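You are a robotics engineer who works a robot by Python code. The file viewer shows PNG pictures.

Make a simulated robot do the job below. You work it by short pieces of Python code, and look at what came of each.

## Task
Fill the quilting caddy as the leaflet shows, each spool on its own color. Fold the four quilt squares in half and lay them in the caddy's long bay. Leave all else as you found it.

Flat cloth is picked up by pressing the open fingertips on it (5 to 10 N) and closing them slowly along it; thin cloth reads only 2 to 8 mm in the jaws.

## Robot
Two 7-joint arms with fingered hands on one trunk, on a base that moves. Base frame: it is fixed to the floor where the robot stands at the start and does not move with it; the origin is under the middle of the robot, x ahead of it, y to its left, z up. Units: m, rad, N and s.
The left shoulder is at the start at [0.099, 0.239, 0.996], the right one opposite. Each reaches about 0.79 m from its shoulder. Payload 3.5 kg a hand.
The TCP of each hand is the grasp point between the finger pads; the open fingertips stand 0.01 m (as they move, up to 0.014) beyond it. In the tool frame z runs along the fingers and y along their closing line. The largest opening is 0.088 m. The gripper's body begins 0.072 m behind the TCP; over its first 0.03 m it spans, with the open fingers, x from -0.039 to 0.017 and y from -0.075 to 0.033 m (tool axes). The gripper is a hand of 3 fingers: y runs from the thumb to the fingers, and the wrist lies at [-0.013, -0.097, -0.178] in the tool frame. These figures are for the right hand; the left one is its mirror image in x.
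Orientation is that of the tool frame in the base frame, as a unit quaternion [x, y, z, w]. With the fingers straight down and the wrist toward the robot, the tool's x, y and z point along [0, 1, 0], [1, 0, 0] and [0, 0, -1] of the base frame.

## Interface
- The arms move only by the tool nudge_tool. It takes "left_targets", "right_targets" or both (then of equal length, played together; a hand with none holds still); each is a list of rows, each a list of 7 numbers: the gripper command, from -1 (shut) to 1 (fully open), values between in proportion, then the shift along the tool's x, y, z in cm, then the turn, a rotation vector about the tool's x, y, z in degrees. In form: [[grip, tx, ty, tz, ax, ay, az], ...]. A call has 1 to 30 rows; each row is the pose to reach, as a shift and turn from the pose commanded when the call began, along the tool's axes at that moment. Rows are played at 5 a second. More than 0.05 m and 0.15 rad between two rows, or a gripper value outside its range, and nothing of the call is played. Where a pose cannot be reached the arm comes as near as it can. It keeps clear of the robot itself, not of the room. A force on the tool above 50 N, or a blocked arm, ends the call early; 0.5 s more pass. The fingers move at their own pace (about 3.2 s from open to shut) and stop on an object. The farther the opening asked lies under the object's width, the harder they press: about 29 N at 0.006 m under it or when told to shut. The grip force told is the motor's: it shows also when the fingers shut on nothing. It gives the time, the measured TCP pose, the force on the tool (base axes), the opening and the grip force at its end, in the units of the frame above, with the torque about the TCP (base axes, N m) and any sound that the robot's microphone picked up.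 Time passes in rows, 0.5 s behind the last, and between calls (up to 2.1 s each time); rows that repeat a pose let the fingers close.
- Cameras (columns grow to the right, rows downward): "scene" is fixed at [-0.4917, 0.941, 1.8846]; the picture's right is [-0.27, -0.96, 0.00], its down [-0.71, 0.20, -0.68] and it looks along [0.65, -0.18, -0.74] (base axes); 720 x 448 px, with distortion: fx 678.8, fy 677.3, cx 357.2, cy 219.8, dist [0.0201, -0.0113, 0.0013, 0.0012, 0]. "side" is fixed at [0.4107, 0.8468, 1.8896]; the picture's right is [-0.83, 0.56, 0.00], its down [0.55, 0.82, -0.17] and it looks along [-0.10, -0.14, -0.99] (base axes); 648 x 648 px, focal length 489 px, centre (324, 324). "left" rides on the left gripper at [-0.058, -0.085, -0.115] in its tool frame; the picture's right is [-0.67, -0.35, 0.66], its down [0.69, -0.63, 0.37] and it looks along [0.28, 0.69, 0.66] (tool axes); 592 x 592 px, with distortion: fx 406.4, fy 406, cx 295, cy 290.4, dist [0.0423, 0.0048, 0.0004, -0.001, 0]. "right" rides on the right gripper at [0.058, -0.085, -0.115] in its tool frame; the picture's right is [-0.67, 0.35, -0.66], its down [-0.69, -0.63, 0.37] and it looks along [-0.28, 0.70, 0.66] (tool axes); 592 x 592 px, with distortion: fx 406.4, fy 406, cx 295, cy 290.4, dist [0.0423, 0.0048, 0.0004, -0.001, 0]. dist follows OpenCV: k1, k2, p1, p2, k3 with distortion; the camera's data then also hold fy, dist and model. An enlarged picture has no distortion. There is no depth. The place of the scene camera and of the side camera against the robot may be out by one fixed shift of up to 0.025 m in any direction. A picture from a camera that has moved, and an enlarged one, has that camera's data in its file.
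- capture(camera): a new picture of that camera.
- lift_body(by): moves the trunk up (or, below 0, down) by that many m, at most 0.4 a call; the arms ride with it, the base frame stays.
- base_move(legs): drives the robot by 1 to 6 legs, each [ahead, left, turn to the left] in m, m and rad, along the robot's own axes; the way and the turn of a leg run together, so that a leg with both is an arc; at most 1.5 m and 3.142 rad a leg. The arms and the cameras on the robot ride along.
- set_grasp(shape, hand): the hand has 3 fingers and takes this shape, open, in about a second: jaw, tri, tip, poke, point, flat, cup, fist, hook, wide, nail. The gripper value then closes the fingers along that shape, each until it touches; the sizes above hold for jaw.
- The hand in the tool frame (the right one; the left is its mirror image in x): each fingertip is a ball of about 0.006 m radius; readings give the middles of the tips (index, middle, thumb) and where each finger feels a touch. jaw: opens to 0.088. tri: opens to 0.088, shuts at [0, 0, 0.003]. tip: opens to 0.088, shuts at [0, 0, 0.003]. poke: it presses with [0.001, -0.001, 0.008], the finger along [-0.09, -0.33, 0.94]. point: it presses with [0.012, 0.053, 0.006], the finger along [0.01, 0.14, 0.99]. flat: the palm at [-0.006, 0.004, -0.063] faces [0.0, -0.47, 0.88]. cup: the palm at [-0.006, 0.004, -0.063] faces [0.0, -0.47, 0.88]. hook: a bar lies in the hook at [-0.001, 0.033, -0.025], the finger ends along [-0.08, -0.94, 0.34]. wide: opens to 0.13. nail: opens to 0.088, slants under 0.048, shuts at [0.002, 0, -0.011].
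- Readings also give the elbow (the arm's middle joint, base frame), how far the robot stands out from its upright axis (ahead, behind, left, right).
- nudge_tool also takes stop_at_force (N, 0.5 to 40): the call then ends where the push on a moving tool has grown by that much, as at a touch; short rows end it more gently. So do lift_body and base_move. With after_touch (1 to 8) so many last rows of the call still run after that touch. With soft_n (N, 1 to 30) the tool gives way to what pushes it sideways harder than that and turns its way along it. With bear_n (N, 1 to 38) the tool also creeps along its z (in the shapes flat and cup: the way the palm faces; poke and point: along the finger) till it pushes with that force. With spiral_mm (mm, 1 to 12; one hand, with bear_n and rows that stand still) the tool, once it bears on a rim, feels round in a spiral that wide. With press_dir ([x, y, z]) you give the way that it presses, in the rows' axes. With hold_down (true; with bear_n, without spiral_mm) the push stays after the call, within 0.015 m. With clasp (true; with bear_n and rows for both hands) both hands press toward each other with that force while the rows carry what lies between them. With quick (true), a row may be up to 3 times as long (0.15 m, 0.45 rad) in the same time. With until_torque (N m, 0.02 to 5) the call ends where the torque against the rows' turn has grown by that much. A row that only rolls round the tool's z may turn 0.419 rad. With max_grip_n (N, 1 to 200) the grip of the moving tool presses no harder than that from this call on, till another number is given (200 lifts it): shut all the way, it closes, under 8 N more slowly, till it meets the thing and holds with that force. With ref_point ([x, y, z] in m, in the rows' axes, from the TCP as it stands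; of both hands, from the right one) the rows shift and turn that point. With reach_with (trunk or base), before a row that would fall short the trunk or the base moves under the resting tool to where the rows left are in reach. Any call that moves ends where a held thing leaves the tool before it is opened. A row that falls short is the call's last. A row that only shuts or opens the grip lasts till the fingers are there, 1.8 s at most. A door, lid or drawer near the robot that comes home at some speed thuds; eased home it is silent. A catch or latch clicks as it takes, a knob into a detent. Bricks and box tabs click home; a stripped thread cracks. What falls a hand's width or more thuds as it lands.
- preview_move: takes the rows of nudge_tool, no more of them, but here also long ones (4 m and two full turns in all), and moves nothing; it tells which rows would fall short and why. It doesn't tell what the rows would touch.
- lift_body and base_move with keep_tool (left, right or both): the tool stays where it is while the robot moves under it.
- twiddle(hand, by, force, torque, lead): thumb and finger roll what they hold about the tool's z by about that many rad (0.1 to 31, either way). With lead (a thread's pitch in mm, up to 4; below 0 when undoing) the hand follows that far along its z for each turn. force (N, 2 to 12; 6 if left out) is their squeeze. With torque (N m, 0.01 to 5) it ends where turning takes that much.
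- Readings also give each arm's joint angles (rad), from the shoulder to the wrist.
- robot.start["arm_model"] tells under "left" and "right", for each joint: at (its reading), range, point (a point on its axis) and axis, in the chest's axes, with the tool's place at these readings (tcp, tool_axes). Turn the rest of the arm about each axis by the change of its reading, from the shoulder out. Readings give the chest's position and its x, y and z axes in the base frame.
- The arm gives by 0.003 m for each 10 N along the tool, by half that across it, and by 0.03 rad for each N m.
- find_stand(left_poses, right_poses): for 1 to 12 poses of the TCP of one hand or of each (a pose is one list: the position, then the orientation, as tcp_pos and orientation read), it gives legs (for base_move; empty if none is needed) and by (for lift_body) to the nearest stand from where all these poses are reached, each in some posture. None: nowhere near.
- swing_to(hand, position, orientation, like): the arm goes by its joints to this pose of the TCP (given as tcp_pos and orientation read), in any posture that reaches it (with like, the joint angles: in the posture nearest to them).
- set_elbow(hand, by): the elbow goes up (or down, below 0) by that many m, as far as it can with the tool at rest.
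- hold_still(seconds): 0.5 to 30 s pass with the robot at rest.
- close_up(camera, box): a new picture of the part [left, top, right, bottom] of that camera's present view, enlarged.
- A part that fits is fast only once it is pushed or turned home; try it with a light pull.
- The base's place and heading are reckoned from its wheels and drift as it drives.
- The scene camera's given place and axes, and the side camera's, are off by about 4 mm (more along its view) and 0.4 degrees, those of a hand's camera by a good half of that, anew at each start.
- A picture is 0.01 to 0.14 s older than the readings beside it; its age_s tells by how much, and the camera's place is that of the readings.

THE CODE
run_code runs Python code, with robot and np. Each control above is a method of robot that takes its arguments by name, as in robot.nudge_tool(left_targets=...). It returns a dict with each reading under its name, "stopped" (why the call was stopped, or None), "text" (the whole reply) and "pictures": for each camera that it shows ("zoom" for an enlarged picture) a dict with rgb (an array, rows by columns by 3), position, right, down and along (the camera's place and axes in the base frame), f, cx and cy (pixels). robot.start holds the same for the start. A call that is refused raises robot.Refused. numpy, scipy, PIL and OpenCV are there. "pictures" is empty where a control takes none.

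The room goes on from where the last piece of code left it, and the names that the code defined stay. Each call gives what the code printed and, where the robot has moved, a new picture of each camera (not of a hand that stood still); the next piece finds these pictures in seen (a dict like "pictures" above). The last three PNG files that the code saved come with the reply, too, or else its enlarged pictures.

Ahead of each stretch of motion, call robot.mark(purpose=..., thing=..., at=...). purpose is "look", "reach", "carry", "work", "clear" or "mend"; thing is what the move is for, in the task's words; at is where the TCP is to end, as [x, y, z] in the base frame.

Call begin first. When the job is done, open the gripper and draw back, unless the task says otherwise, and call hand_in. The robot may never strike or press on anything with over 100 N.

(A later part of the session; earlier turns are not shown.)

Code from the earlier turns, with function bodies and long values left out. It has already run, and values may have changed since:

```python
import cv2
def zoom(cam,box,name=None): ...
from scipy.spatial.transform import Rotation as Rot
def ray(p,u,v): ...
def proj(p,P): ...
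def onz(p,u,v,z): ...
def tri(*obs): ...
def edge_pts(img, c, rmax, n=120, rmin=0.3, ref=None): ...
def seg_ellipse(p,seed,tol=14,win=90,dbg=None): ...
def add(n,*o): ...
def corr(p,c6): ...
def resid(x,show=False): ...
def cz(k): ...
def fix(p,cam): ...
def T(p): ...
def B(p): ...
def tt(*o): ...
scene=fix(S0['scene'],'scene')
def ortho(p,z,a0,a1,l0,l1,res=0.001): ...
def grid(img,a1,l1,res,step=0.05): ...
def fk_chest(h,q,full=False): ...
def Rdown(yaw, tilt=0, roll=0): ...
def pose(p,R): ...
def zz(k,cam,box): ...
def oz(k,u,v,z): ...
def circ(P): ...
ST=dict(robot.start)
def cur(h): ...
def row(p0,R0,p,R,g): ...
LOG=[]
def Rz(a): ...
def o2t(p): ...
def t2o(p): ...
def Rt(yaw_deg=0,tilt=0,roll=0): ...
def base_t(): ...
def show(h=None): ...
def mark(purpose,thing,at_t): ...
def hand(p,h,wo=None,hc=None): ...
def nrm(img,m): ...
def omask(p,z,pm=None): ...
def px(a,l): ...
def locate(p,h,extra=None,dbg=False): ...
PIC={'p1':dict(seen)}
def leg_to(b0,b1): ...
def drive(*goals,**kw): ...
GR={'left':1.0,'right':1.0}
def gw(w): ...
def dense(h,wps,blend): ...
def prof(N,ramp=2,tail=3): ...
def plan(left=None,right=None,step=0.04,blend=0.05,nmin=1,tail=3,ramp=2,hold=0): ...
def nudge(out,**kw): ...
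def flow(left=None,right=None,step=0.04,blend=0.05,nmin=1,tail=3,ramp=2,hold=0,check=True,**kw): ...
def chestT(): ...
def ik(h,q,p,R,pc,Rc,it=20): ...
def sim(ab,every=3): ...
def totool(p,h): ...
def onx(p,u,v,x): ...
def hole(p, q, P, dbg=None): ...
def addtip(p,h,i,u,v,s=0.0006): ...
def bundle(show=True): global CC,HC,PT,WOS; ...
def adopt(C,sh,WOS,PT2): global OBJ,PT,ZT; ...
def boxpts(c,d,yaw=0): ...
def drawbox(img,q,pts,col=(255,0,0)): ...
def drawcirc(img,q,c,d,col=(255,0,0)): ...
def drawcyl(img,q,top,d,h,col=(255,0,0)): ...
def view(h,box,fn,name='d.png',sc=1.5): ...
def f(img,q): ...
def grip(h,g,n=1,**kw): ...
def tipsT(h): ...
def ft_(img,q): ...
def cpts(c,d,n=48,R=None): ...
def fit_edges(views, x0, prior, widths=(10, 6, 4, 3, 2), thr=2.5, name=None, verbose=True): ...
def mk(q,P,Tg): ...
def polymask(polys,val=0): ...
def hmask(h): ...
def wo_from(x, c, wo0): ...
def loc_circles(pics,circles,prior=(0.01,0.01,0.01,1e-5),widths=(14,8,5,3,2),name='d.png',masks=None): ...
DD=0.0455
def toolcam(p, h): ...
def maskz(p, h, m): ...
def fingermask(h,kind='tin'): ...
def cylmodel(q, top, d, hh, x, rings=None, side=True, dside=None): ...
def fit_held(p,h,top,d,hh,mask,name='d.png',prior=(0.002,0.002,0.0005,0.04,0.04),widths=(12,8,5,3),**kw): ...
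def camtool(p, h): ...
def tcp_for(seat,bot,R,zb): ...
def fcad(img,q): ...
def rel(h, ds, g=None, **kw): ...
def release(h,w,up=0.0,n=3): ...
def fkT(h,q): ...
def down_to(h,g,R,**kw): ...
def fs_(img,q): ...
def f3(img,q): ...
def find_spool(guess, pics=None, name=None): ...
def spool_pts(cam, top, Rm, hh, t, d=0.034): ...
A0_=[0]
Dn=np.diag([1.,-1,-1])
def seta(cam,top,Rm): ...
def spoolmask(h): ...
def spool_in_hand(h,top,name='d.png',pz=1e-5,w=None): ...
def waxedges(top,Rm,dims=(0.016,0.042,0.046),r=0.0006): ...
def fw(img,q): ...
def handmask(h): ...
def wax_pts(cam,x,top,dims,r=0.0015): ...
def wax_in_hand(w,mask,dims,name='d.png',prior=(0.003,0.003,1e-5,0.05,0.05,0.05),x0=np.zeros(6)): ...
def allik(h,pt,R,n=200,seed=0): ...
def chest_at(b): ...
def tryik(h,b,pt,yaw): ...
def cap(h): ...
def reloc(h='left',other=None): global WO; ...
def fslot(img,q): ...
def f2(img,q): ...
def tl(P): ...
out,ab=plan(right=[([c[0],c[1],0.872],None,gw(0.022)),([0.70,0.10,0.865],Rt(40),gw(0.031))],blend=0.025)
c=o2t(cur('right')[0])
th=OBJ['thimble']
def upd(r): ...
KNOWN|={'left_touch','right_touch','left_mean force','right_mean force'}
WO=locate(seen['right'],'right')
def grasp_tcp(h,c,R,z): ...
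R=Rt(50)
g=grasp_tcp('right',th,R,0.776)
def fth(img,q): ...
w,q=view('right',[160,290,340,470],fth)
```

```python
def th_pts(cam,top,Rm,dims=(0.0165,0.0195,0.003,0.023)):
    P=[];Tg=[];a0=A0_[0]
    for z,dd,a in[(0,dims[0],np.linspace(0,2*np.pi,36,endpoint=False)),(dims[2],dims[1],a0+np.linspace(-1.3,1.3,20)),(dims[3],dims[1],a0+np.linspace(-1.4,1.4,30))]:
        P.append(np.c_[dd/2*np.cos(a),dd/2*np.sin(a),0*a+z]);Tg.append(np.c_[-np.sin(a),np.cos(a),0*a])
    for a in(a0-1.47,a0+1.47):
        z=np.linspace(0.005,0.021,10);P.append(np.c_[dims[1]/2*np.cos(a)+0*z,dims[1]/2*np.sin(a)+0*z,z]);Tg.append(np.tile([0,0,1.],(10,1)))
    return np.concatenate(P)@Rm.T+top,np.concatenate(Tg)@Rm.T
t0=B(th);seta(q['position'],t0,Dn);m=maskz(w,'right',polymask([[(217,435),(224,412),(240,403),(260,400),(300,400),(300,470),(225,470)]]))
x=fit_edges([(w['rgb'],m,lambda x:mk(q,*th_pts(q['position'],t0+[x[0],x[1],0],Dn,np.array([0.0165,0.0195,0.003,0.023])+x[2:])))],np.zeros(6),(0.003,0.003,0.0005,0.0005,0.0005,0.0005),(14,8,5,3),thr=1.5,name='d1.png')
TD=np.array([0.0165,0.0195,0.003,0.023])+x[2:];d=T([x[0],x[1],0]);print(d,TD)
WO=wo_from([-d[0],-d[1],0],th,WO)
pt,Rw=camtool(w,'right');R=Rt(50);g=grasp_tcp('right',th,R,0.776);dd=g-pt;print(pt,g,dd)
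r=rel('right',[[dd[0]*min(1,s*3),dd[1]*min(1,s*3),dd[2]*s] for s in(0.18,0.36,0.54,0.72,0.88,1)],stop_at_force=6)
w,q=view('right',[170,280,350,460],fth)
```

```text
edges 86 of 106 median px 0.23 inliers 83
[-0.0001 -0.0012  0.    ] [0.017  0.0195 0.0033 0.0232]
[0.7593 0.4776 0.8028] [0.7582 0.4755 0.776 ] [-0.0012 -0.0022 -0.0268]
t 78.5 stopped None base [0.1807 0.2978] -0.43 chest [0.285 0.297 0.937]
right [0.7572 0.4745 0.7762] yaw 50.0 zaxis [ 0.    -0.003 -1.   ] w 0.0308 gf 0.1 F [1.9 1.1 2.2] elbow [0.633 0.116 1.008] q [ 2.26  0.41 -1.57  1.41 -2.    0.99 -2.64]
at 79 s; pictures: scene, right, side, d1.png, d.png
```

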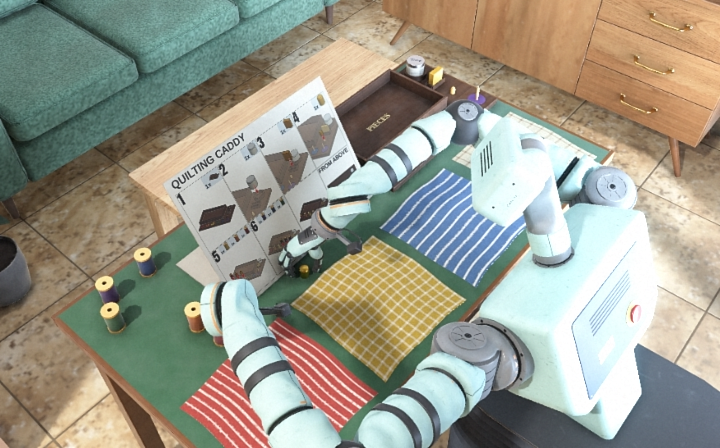

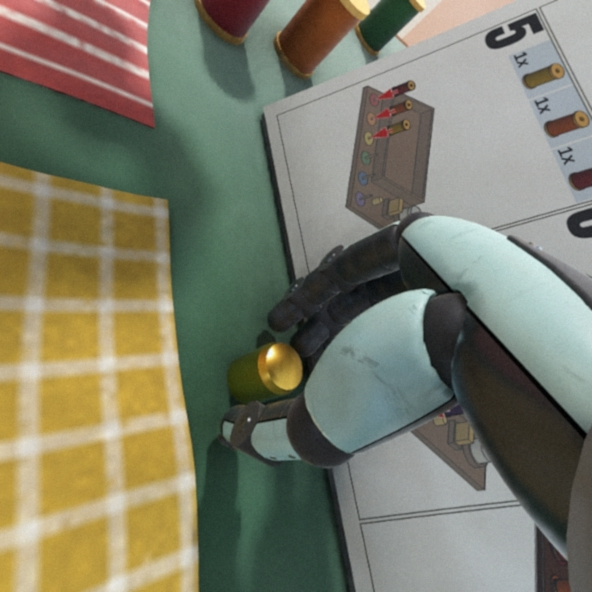

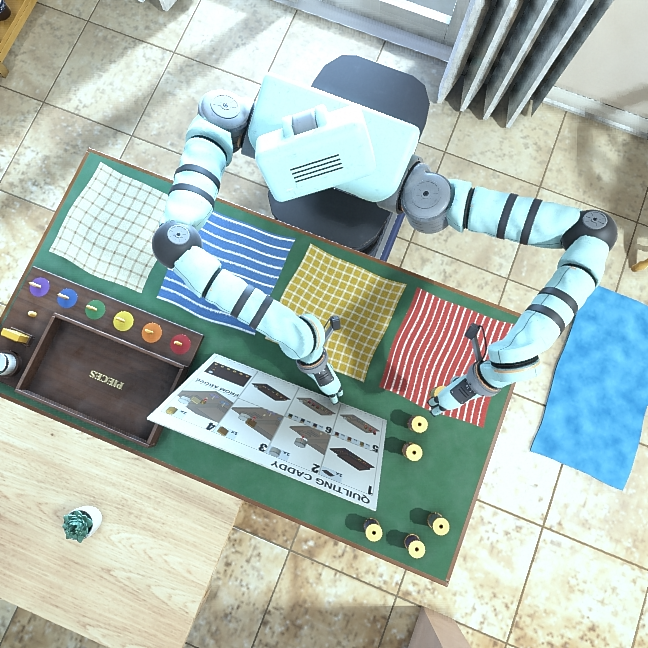

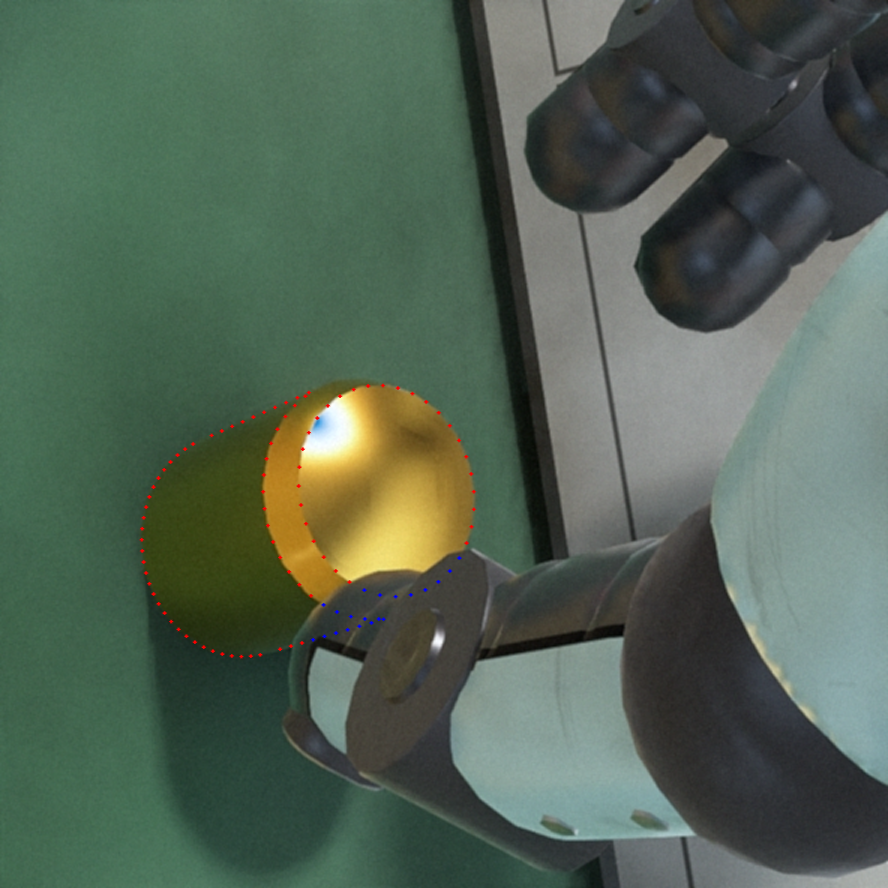

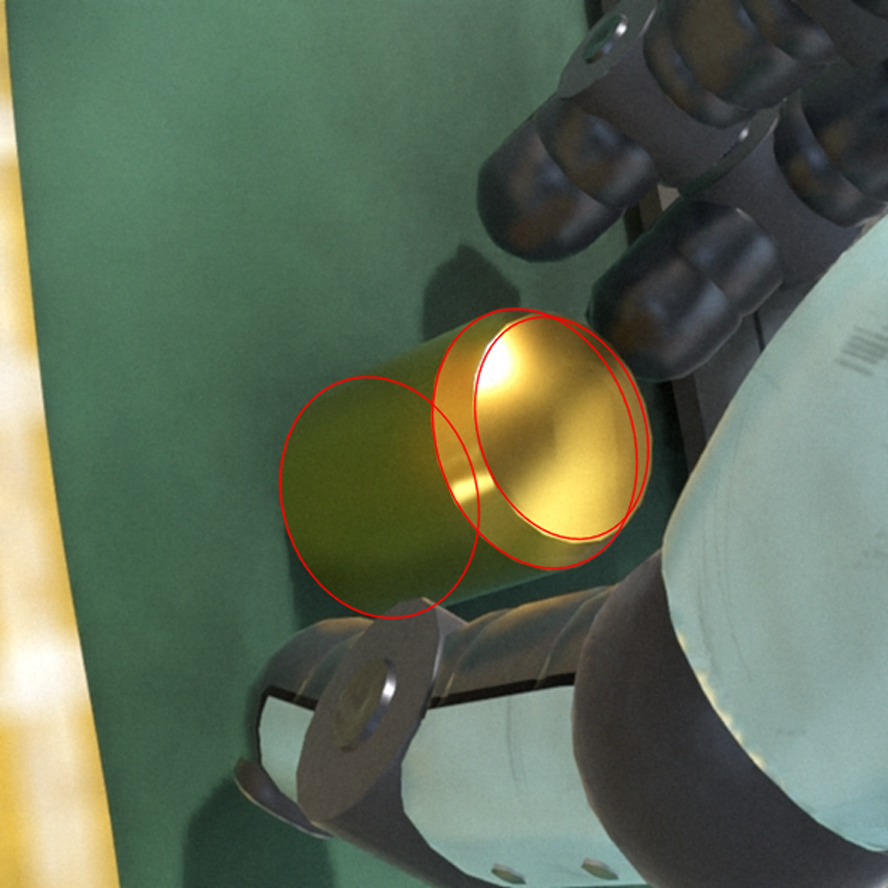

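```python
pt,Rw=camtool(w,'right');thtop=Rw.T@(th-pt);print(thtop)
r=grip('right',-1,max_grip_n=9);print(ST.get('right_touch'))
mth=polymask([[(228,412),(232,392),(242,378),(265,374),(300,378),(305,365),(330,330),(400,400),(300,470),(225,470)]])
def th_in_hand(name='d.png',pz=1e-5):
    w=zoom('right',[200,310,340,450]);q=toolcam(w,'right');seta(q['position'],thtop,np.eye(3))
    f=lambda x:mk(q,*th_pts(q['position'],thtop+x[:3],Rot.from_rotvec([x[3],x[4],0]).as_matrix(),TD))
    x=fit_edges([(w['rgb'],maskz(w,'right',mth),f)],np.zeros(5),(0.003,0.003,pz,0.1,0.1),(20,12,8,5,3),thr=1.2,name=name)
    Rm=Rot.from_rotvec([x[3],x[4],0]).as_matrix();t=thtop+x[:3];bot=t+Rm[:,2]*TD[3]
    print('top',t.round(4),'bottom',bot.round(4),'tilt deg',np.degrees(x[3:]).round(1));return t,bot,Rm
o=th_in_hand()
```

```text
[-0.0017  0.0007 -0.0063]
t 80.0 stopped None base [0.1807 0.2978] -0.43 chest [0.285 0.297 0.937]
right [0.7572 0.4745 0.7763] yaw 50.0 zaxis [ 0.    -0.003 -1.   ] w 0.0125 gf 6.6 F [1.9 1.2 2.4] elbow [0.633 0.116 1.008] q [ 2.26  0.41 -1.57  1.41 -2.    0.99 -2.64]
[[0.0052, 0.0129, 0.0022], [-0.0087, 0.0131, 0.0037], [-0.0003, -0.012, 0.0016]]
[[0.0031, 0.0098, 0.0037], [-0.006, 0.0107, 0.0028], [0.0007, -0.0075, 0.001]]
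edges 46 of 106 median px 0.52 inliers 32
top [-0.001   0.0007 -0.0063] bottom [-0.0024  0.004   0.0166] tilt deg [-8.  -3.5]
at 80 s; pictures: scene, right, side, d.png
```

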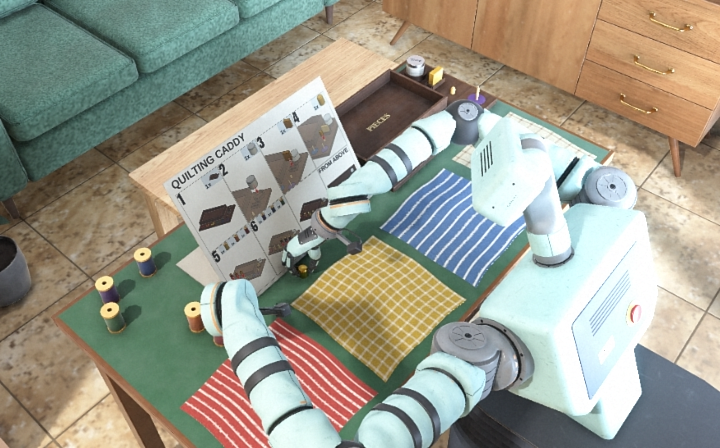

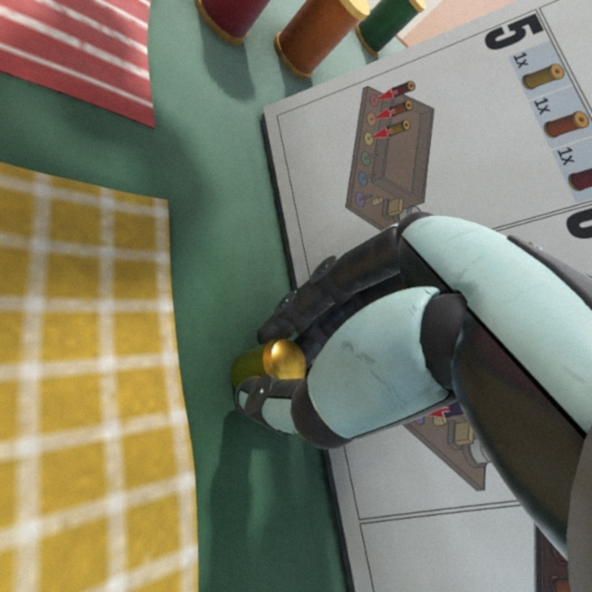

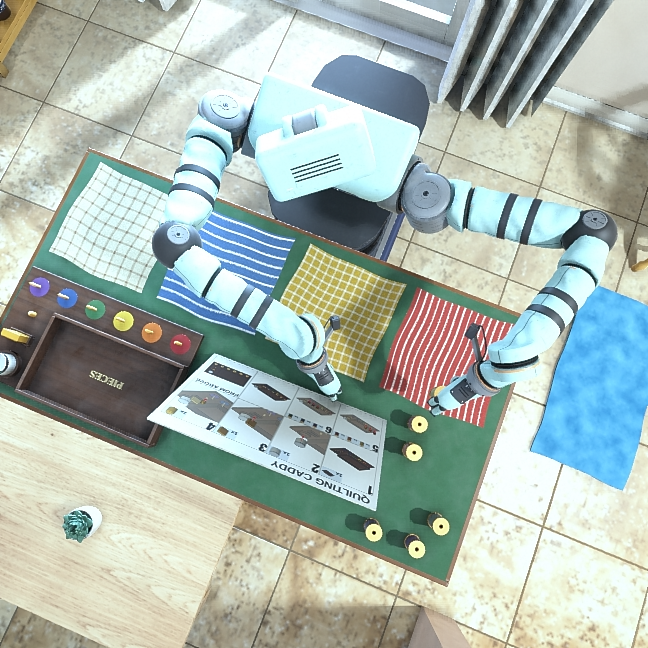

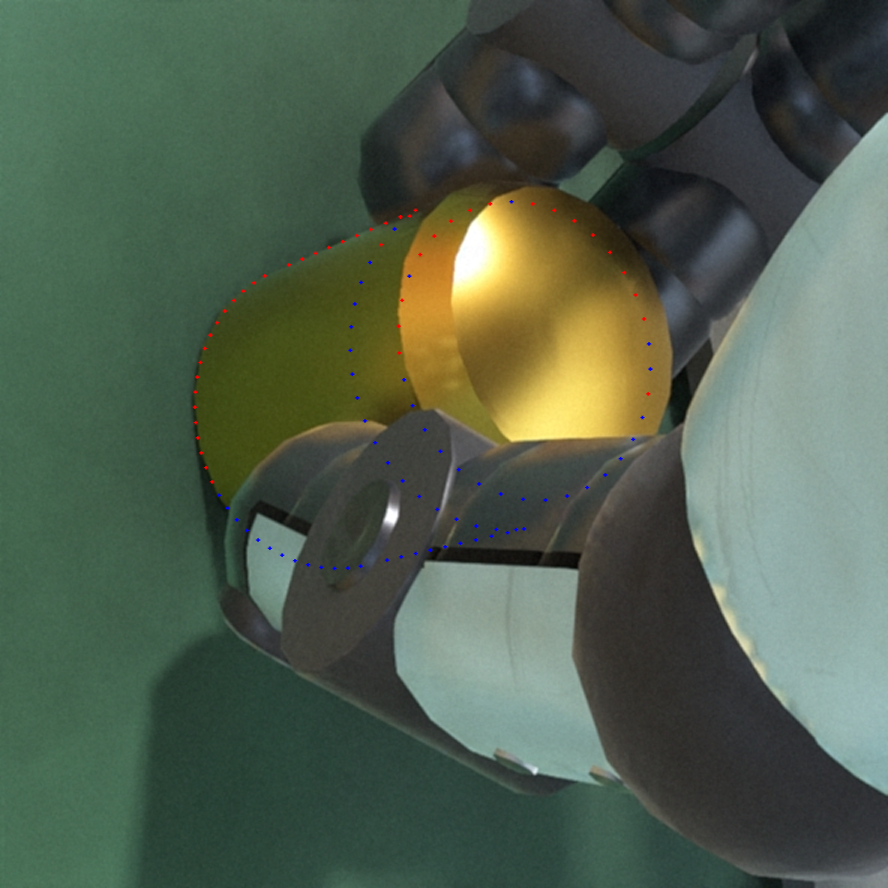

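```python
import itertools
def coarse(rgb,mask,model,grids,sig=1.5,cap_=12):
    lab=cv2.GaussianBlur(cv2.cvtColor(rgb,cv2.COLOR_RGB2LAB).astype(np.float32),(0,0),sig);gx=cv2.Sobel(lab,-1,1,0)/8;gy=cv2.Sobel(lab,-1,0,1)/8;H,W=mask.shape;best=(-1,None)
    for x in itertools.product(*grids):
        uv,u2=model(np.array(x));t=u2-uv;t/=np.linalg.norm(t,axis=1)[:,None]+1e-12;u=np.clip(np.round(uv[:,0]),0,W-1).astype(int);v=np.clip(np.round(uv[:,1]),0,H-1).astype(int)
        s=(np.minimum(np.linalg.norm(-gx[v,u]*t[:,1:]+gy[v,u]*t[:,:1],axis=1),cap_)**0.7*(mask[v,u]>0)).sum()
        if s>best[0]:best=(s,np.array(x))
    return best[1]
def th_in_hand(name='d.png',pz=1e-5,zg=(0,)):
    w=zoom('right',[200,310,340,450]);q=toolcam(w,'right');seta(q['position'],thtop,np.eye(3));m=maskz(w,'right',mth)
    f=lambda x:mk(q,*th_pts(q['position'],thtop+x[:3],Rot.from_rotvec([x[3],x[4],0]).as_matrix(),TD))
    gxy=np.arange(-0.004,0.0041,0.0003);x=coarse(w['rgb'],m,f,[gxy,gxy,zg,[0],[0]],sig=2.5)
    gt=np.radians(np.arange(-9,9.1,1));x=coarse(w['rgb'],m,f,[x[0]+np.array([-3e-4,0,3e-4]),x[1]+np.array([-3e-4,0,3e-4]),[x[2]],gt,gt],sig=2)
    x=fit_edges([(w['rgb'],m,f)],x,(0.003,0.003,pz,0.1,0.1),(5,4,3),thr=1.0,name=name)
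    Rm=Rot.from_rotvec([x[3],x[4],0]).as_matrix();t=thtop+x[:3];bot=t+Rm[:,2]*TD[3]
    print('top',t.round(4),'bottom',bot.round(4),'tilt deg',np.degrees(x[3:]).round(1));return t,bot,Rm
t_,tb,tR=th_in_hand('d1.png')
stub=OBJ['tip_stub'];R=Rt(-48)@tR.T;hv=tcp_for(stub,tb,R,stub[2]+0.009);c=o2t(cur('right')[0])
wp=[([c[0]-0.006,c[1],0.83],Rt(48)),([0.73,0.25,0.865],Rt(15)),([0.79,-0.05,0.872],Rt(-25)),([hv[0]-0.002,hv[1]+0.002,0.872],R),(hv,R)]
out,ab=plan(right=wp,blend=[0.025,0.1,0.1,0.028],tail=4);print(robot.preview_move(**out)['text']);sim(ab,3)
```

```text
edges 59 of 106 median px 0.48 inliers 56
top [-0.0026  0.0036 -0.0063] bottom [-0.0021  0.0032  0.0169] tilt deg [1.1 1.3]
every row is in reach
right fingertips at the last pose, as now bent (base frame): [[0.85, 0.292, 0.813], [0.846, 0.279, 0.813], [0.825, 0.294, 0.814]]
right 0 [0.756 0.475 0.789] elbow [0.634 0.117 1.012] q [ 2.27  0.41 -1.56  1.4  -1.98  1.01 -2.65] err 0.000
right 3 [0.745 0.413 0.84 ] elbow [0.624 0.063 1.059] q [ 2.38  0.62 -1.57  1.65 -2.03  1.14 -2.44] err 0.000
right 6 [0.736 0.3   0.856] elbow [ 0.596 -0.026  1.086] q [ 2.45  0.93 -1.63  1.98 -2.13  1.29 -2.2 ] err 0.000
right 9 [0.744 0.185 0.866] elbow [ 0.55  -0.105  1.089] q [ 2.49  1.23 -1.72  2.13 -2.17  1.4  -2.15] err 0.000
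right 12 [0.766 0.072 0.869] elbow [ 0.502 -0.159  1.074] q [ 2.5   1.48 -1.81  2.11 -2.21  1.47 -2.22] err 0.000
right 15 [ 0.793 -0.04   0.871] elbow [ 0.472 -0.185  1.059] q [ 2.5   1.61 -1.88  1.94 -2.27  1.53 -2.28] err 0.000
right 18 [ 0.838 -0.147  0.872] elbow [ 0.482 -0.183  1.053] q [ 2.43  1.59 -1.92  1.59 -2.25  1.5  -2.37] err 0.000
right 21 [ 0.869 -0.209  0.843] elbow [ 0.51 -0.17  1.04] q [ 2.3   1.49 -1.93  1.31 -2.2   1.39 -2.35] err 0.000
right 23 [ 0.87 -0.21  0.82] elbow [ 0.513 -0.172  1.032] q [ 2.25  1.49 -1.93  1.33 -2.2   1.34 -2.29] err 0.000
at 80 s; pictures: scene, side, d1.png
```

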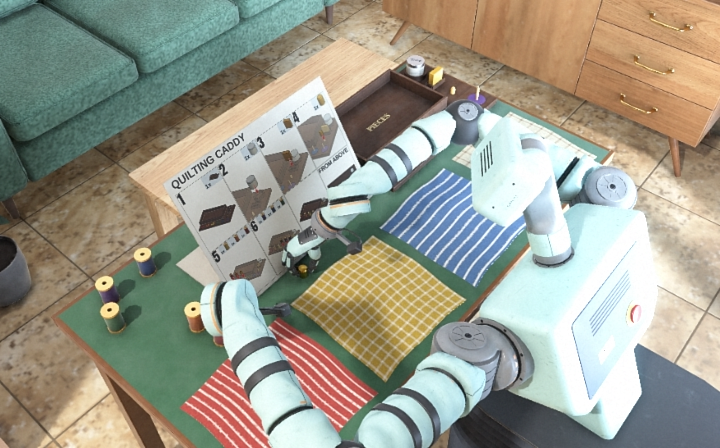

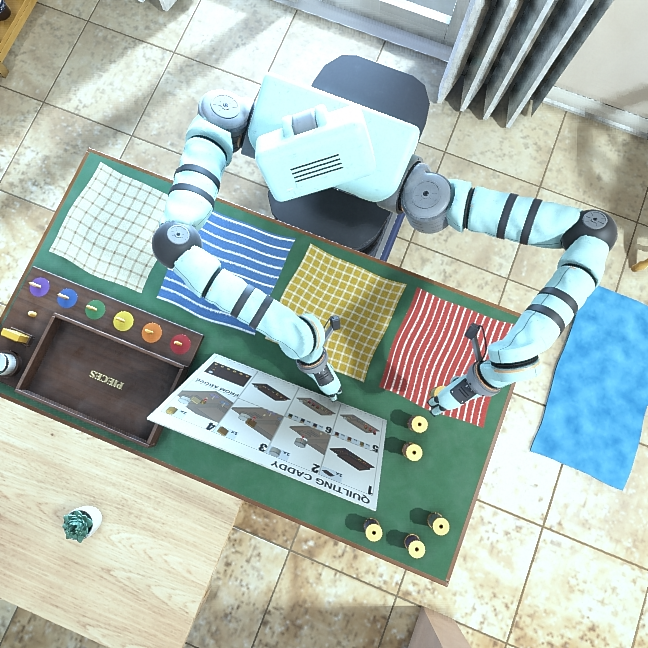

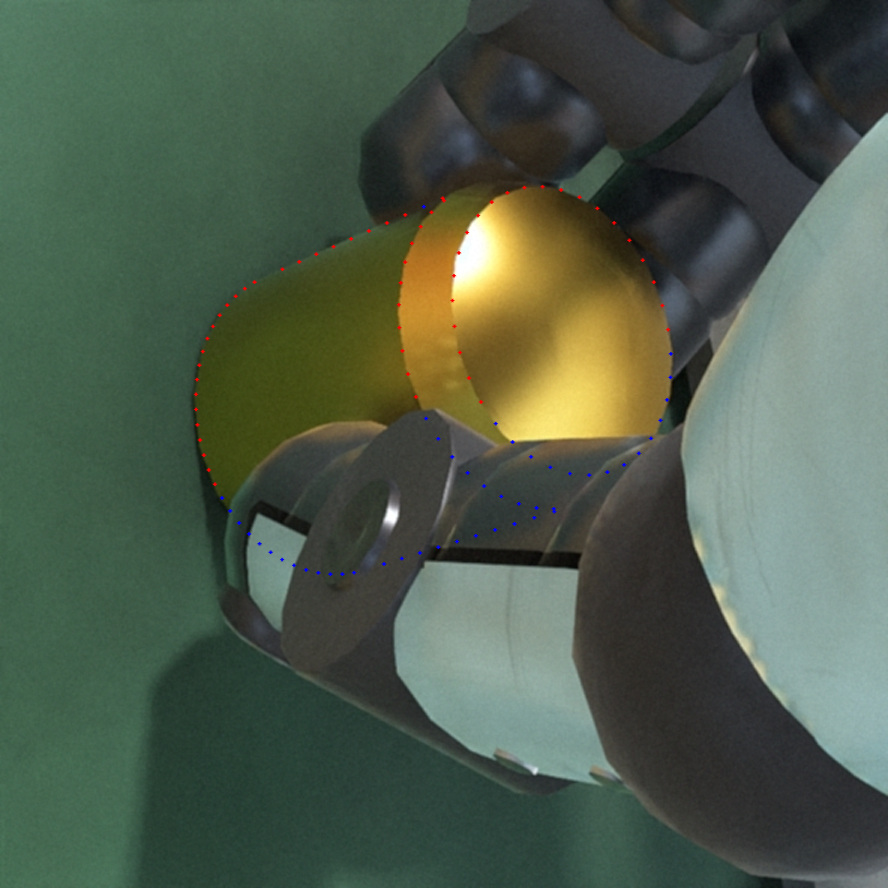

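```python
mark('carry','thimble',[stub[0],stub[1],0.792])
r=nudge(out);show('right')
def fstub(img,q):
    drawcirc(img,q,stub,0.0066);drawcyl(img,q,stub-[0,0,0.005],0.0128,0.0136)
    for c in('blue','purple'):drawcirc(img,q,OBJ['disc_'+c],DD);drawcirc(img,q,OBJ['tip_'+c],0.003)
w,q=view('right',[60,300,340,580],fstub)
```

```text
t 85.8 stopped None base [0.1807 0.2978] -0.43 chest [0.285 0.295 0.937]
right [ 0.8704 -0.2096  0.8164] yaw -48.0 zaxis [-0.004 -0.022 -1.   ] w 0.0125 gf 8.7 F [0.6 1.2 0.6] elbow [ 0.508 -0.174  1.029] q [ 2.22  1.5  -1.88  1.34 -2.22  1.35 -2.3 ]
at 86 s; pictures: scene, right, side, d.png
```

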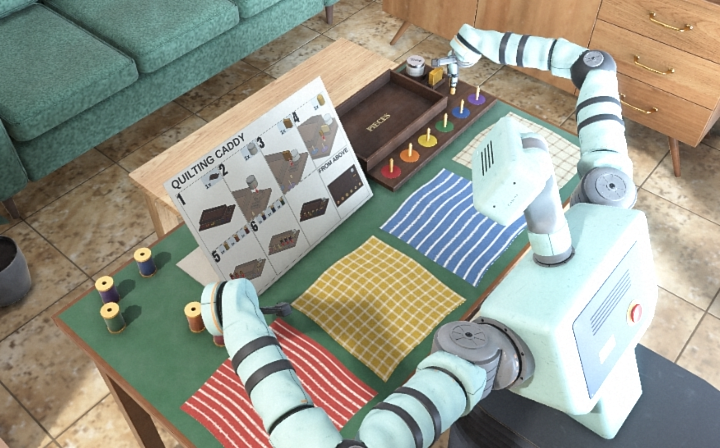

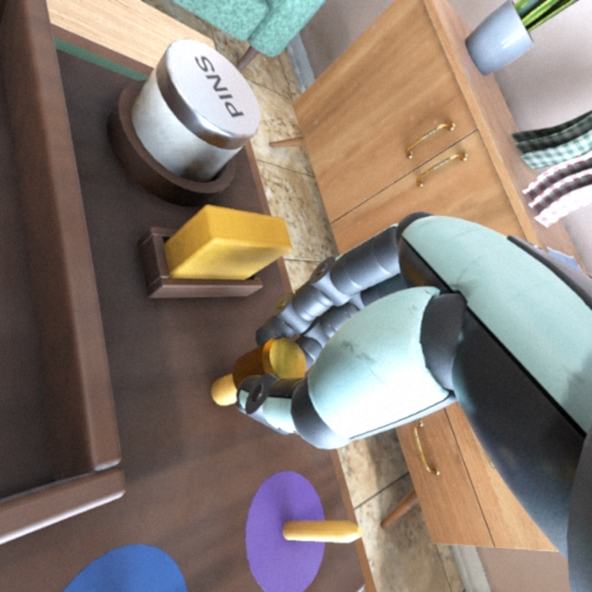

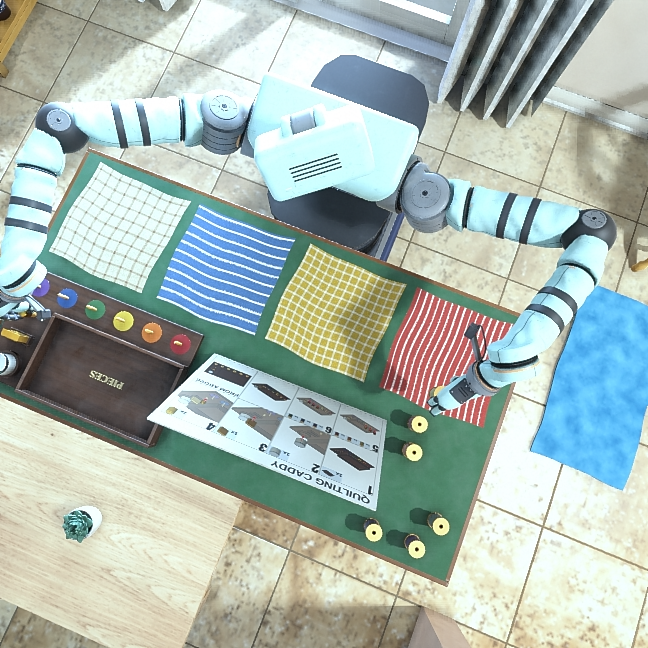

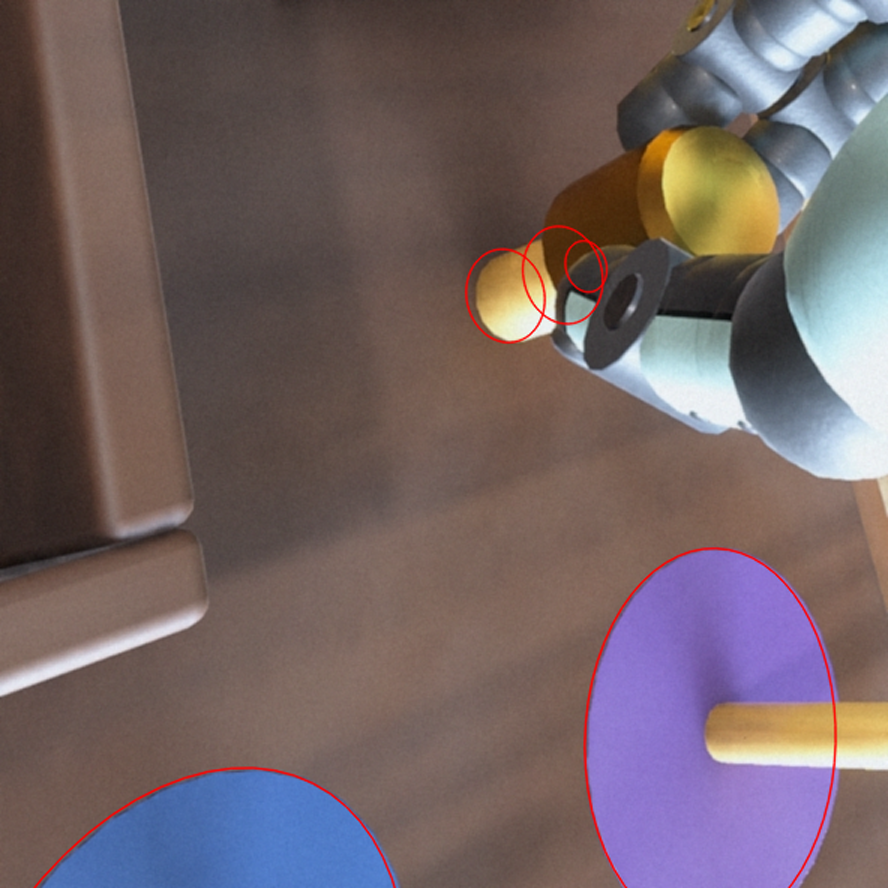

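```python
PIC['p14']=dict(seen)
WO=loc_circles([(seen['right'],'right')],[(OBJ['disc_'+c],DD) for c in('blue','purple')],prior=(0.005,0.005,1e-5,1e-5),widths=(6,4,2),masks=[polymask([[(280,515),(370,515),(370,548),(280,548)]])],name=None)
w=zoom('right',[180,340,290,450]);q=hand(w,'right');s0=B([stub[0],stub[1],0.7751]);seta(q['position'],s0,np.eye(3))
def stubm(x):
    a=A0_[0]+np.linspace(-1.5,1.5,30);r_=0.006+x[2];P=[s0+[x[0],x[1],0]+np.c_[r_*np.cos(a),r_*np.sin(a),0*a]];Tg=[np.c_[-np.sin(a),np.cos(a),0*a]]
    for a in(A0_[0]-1.52,A0_[0]+1.52):
        z=np.linspace(0.001,0.007,8);P.append(s0+[x[0],x[1],0]+np.c_[r_*np.cos(a)+0*z,r_*np.sin(a)+0*z,z]);Tg.append(np.tile([0,0,1.],(8,1)))
    return mk(q,np.concatenate(P),np.concatenate(Tg))
x=fit_edges([(w['rgb'],None,stubm)],np.zeros(3),(0.003,0.003,0.001),(14,8,5,3),thr=3,name=None);sb=T(s0+[x[0],x[1],0]);print('stub',sb,'dia',2*(0.006+x[2]))
t_,tb,tR=th_in_hand('d1.png');pt,Rw=camtool(w,'right');b_=pt+Rw@tb;print('thimble bottom',b_,'axis',Rw@tR[:,2])
def f2(img,q):
    drawcyl(img,q,b_+[0,0,0.02],0.0195,0.02,(0,255,0));drawcirc(img,q,sb,0.012);drawcirc(img,q,sb+[0,0,0.0186],0.0066)
view('scene',[425,60,485,105],f2,'d2.png',1.2);
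```

```text
edges 54 of 96 median px 0.29 inliers 46
at [ 0.807 -0.197] dA dL mm [0.2 0.3] dth deg -0.00 dz mm -0.0
edges 45 of 46 median px 0.24 inliers 43
stub [ 0.8699 -0.215   0.7751] dia 0.01205244532041262
edges 58 of 106 median px 0.30 inliers 55
top [-0.0021  0.0039 -0.0063] bottom [-0.0031  0.0034  0.0169] tilt deg [ 1.2 -2.5]
thimble bottom [ 0.8712 -0.2135  0.7993] axis [-0.0526 -0.0373 -0.9979]
at 86 s; pictures: d1.png, d2.png
```

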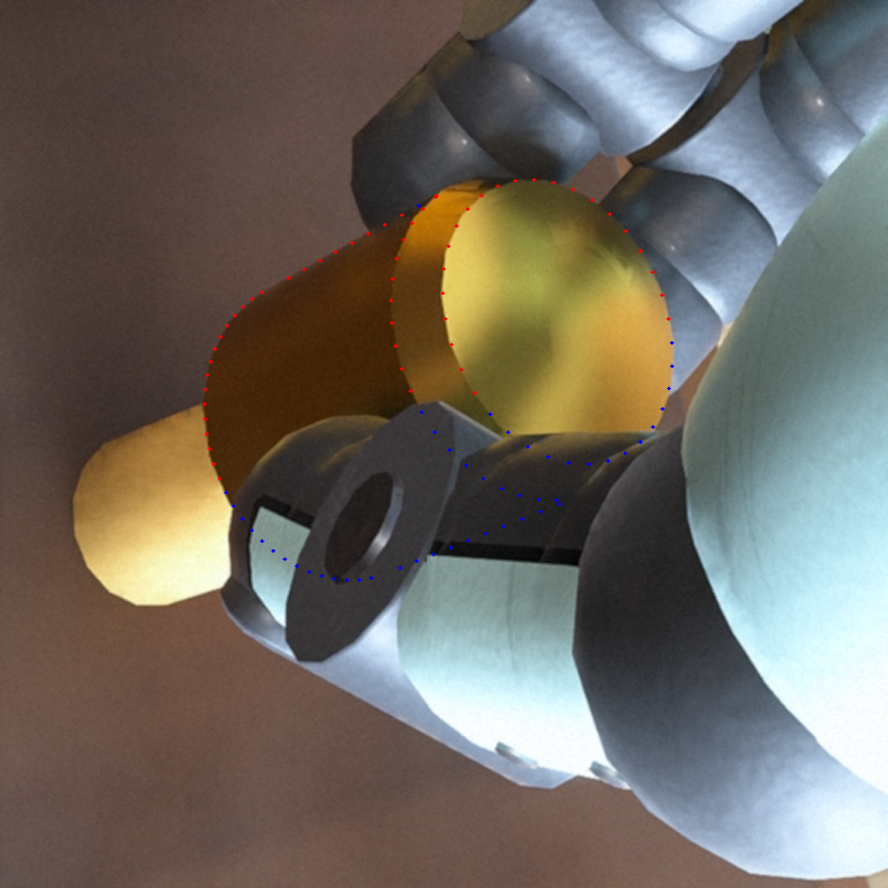

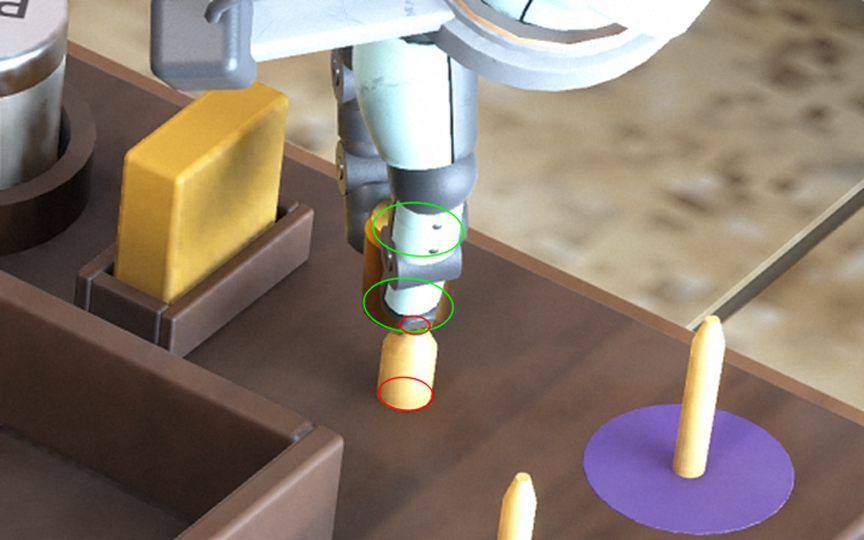

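```python
def insert(h,bot,Rm,pt,Rw,seat,zs,fr,**kw):
    # bot,Rm: held part in tool axes; pt,Rw: tool in table axes; zs: heights of the part's bottom; fr: share of the correction per row
    ax=Rw@Rm[:,2];rv=np.cross(ax,[0,0,-1.]);b0=pt+Rw@bot;rows=[]
    for z,f in zip(zs,fr):
        R2=Rot.from_rotvec(rv*f).as_matrix()@Rw;b=np.r_[b0[:2]+(np.array(seat[:2])-b0[:2])*f,z]
        rows.append(row(pt,Rw,b-R2@bot,R2,GR[h]))
    r=nudge({h+'_targets':rows},**kw);show(h);p2,R2=camtool(cap(h),h);print('bottom now',(p2+R2@bot).round(4));return r
r=insert('right',tb,tR,pt,Rw,(sb+[*stub[:2],0])/2*[1,1,0],[0.7985,0.797,0.794,0.790,0.785,0.780,0.776,0.7735],[0.6,1,1,1,1,1,1,1],stop_at_force=6)
view('scene',[425,60,485,105],lambda i,q:None,'d2.png',1.2);
```

```text
t 87.7 stopped None base [0.181  0.2981] -0.43 chest [0.285 0.295 0.937]
right [ 0.8678 -0.2107  0.7916] yaw -48.1 zaxis [ 0.045  0.01  -0.999] w 0.0129 gf 10.1 F [2.  1.  3.1] elbow [ 0.5   -0.183  1.02 ] q [ 2.15  1.54 -1.86  1.4  -2.22  1.24 -2.18]
bottom now [ 0.8693 -0.2142  0.7742]
at 88 s; pictures: scene, right, side, d2.png
```

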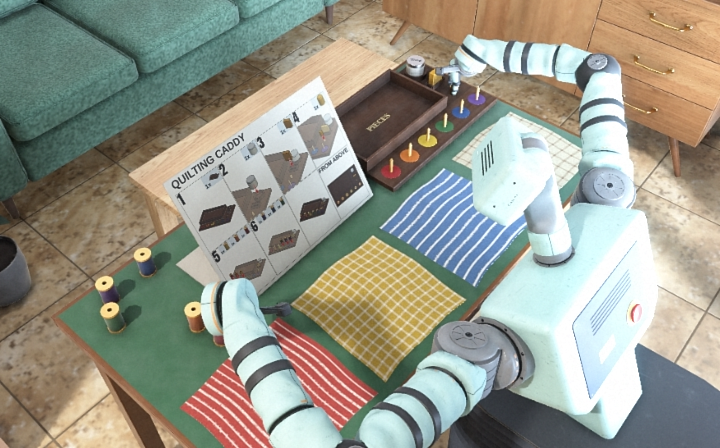

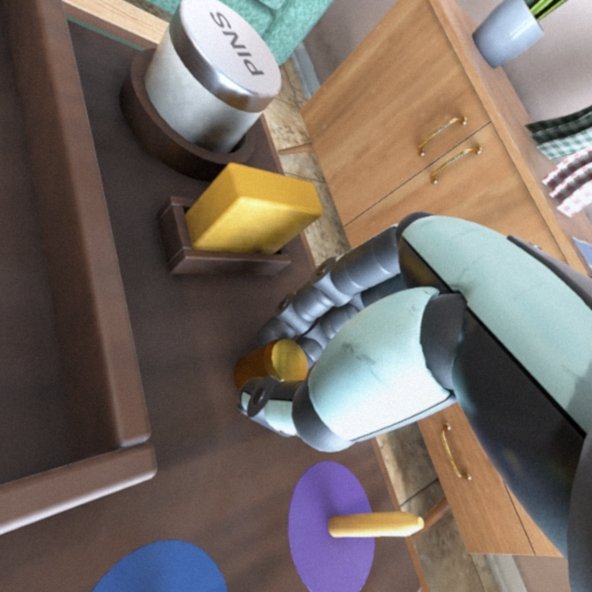

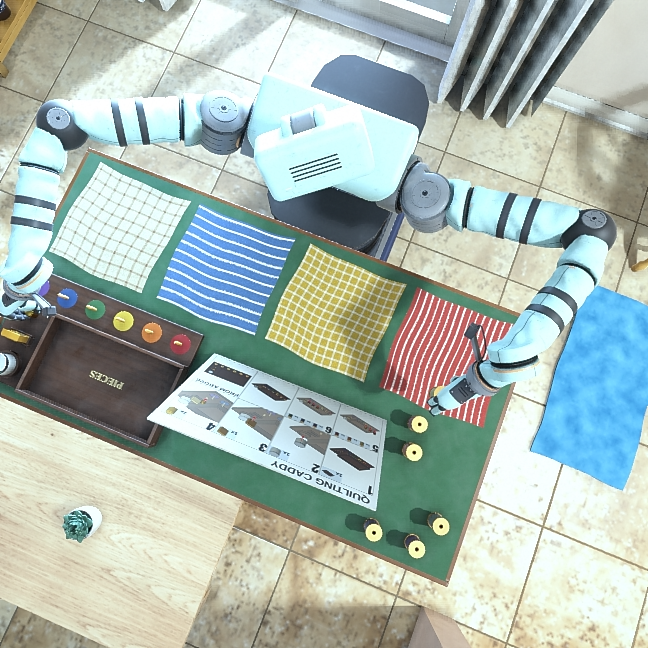

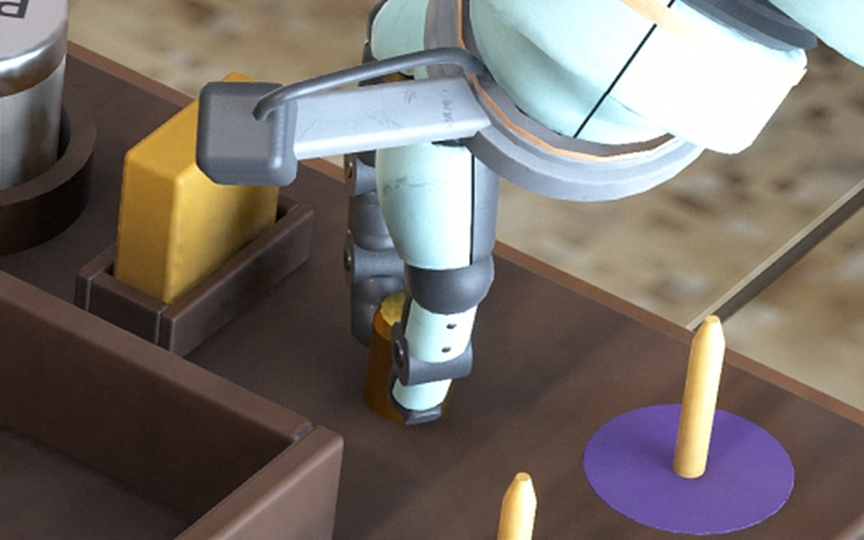

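```python
print('cabinet feet',T(onz(scene,677,175,0)).round(2),T(onz(scene,392,44,0)).round(2))
def br(x,y,z):
    b=base_t();return np.r_[b[:2]+Rz(b[2])[:2,:2]@[x,y],z]
def Rb(yaw): return Rt(np.degrees(base_t()[2])+yaw)
for b in[(0.165,0.22,-20)]:
    for pt_,y in(([0.807,-0.017,0.87],-40),([0.807,0.127,0.87],-35),([0.832,0.698,0.803],0),([0.772,0.689,0.803],0),([0.72,0.45,0.88],-15)):tryik('left',b,pt_,y)
mark('clear','thimble',br(0.46,-0.32,0.89))
release('right',0.030);print(ST['right_grip_width'],ST.get('right_touch'))
c=o2t(cur('right')[0])
r=flow(right=[([c[0],c[1],0.875],None),(br(0.46,-0.32,0.89),Rb(-10))],left=[(br(0.52,0.20,0.885),Rb(-20))],blend=0.025)
```

```text
cabinet feet [ 0.42 -1.25  0.  ] [ 1.85 -1.24  0.  ]
left (0.165, 0.22, -20) [ 0.807 -0.017  0.87 ] -40 q [ 2.24  0.79 -1.44  1.42  1.78 -1.35  1.25] elbow [0.68 0.34 1.03] err 0.000
left (0.165, 0.22, -20) [0.807 0.127 0.87 ] -35 q [ 2.18  1.24 -1.42  1.85  1.78 -1.37  1.32] elbow [0.67 0.47 1.03] err 0.000
left (0.165, 0.22, -20) [0.832 0.698 0.803] 0 q [ 1.79  2.23 -1.69  1.47  2.24 -0.84  0.1 ] elbow [0.46 0.66 1.03] err 0.000
left (0.165, 0.22, -20) [0.772 0.689 0.803] 0 q [ 1.82  2.44 -1.71  1.72  2.14 -0.83  0.17] elbow [0.39 0.67 1.03] err 0.000
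left (0.165, 0.22, -20) [0.72 0.45 0.88] -15 q [ 2.04  2.38 -1.34  2.34  2.02 -1.31  0.96] elbow [0.41 0.67 1.02] err 0.000
0.0296 None
rows 12
t 92.6 stopped None base [0.1809 0.2981] -0.43 chest [0.285 0.295 0.936]
left [0.7025 0.4947 0.884 ] yaw -20.3 zaxis [ 0.001 -0.004 -1.   ] w 0.0261 gf 11.6 F [-2.3 -0.9  2.2] elbow [0.472 0.789 1.022] q [ 1.98  1.66 -1.08  2.29  1.95 -1.45  1.27]
right [ 0.6381 -0.0255  0.8883] yaw -10.6 zaxis [ 0.001  0.003 -1.   ] w 0.03 gf 0.1 F [3.5 0.3 0.3] elbow [ 0.35  -0.231  1.007] q [ 2.59  2.08 -1.66  2.48 -2.19  1.74 -2.56]
at 93 s; pictures: scene, right, left, side
```

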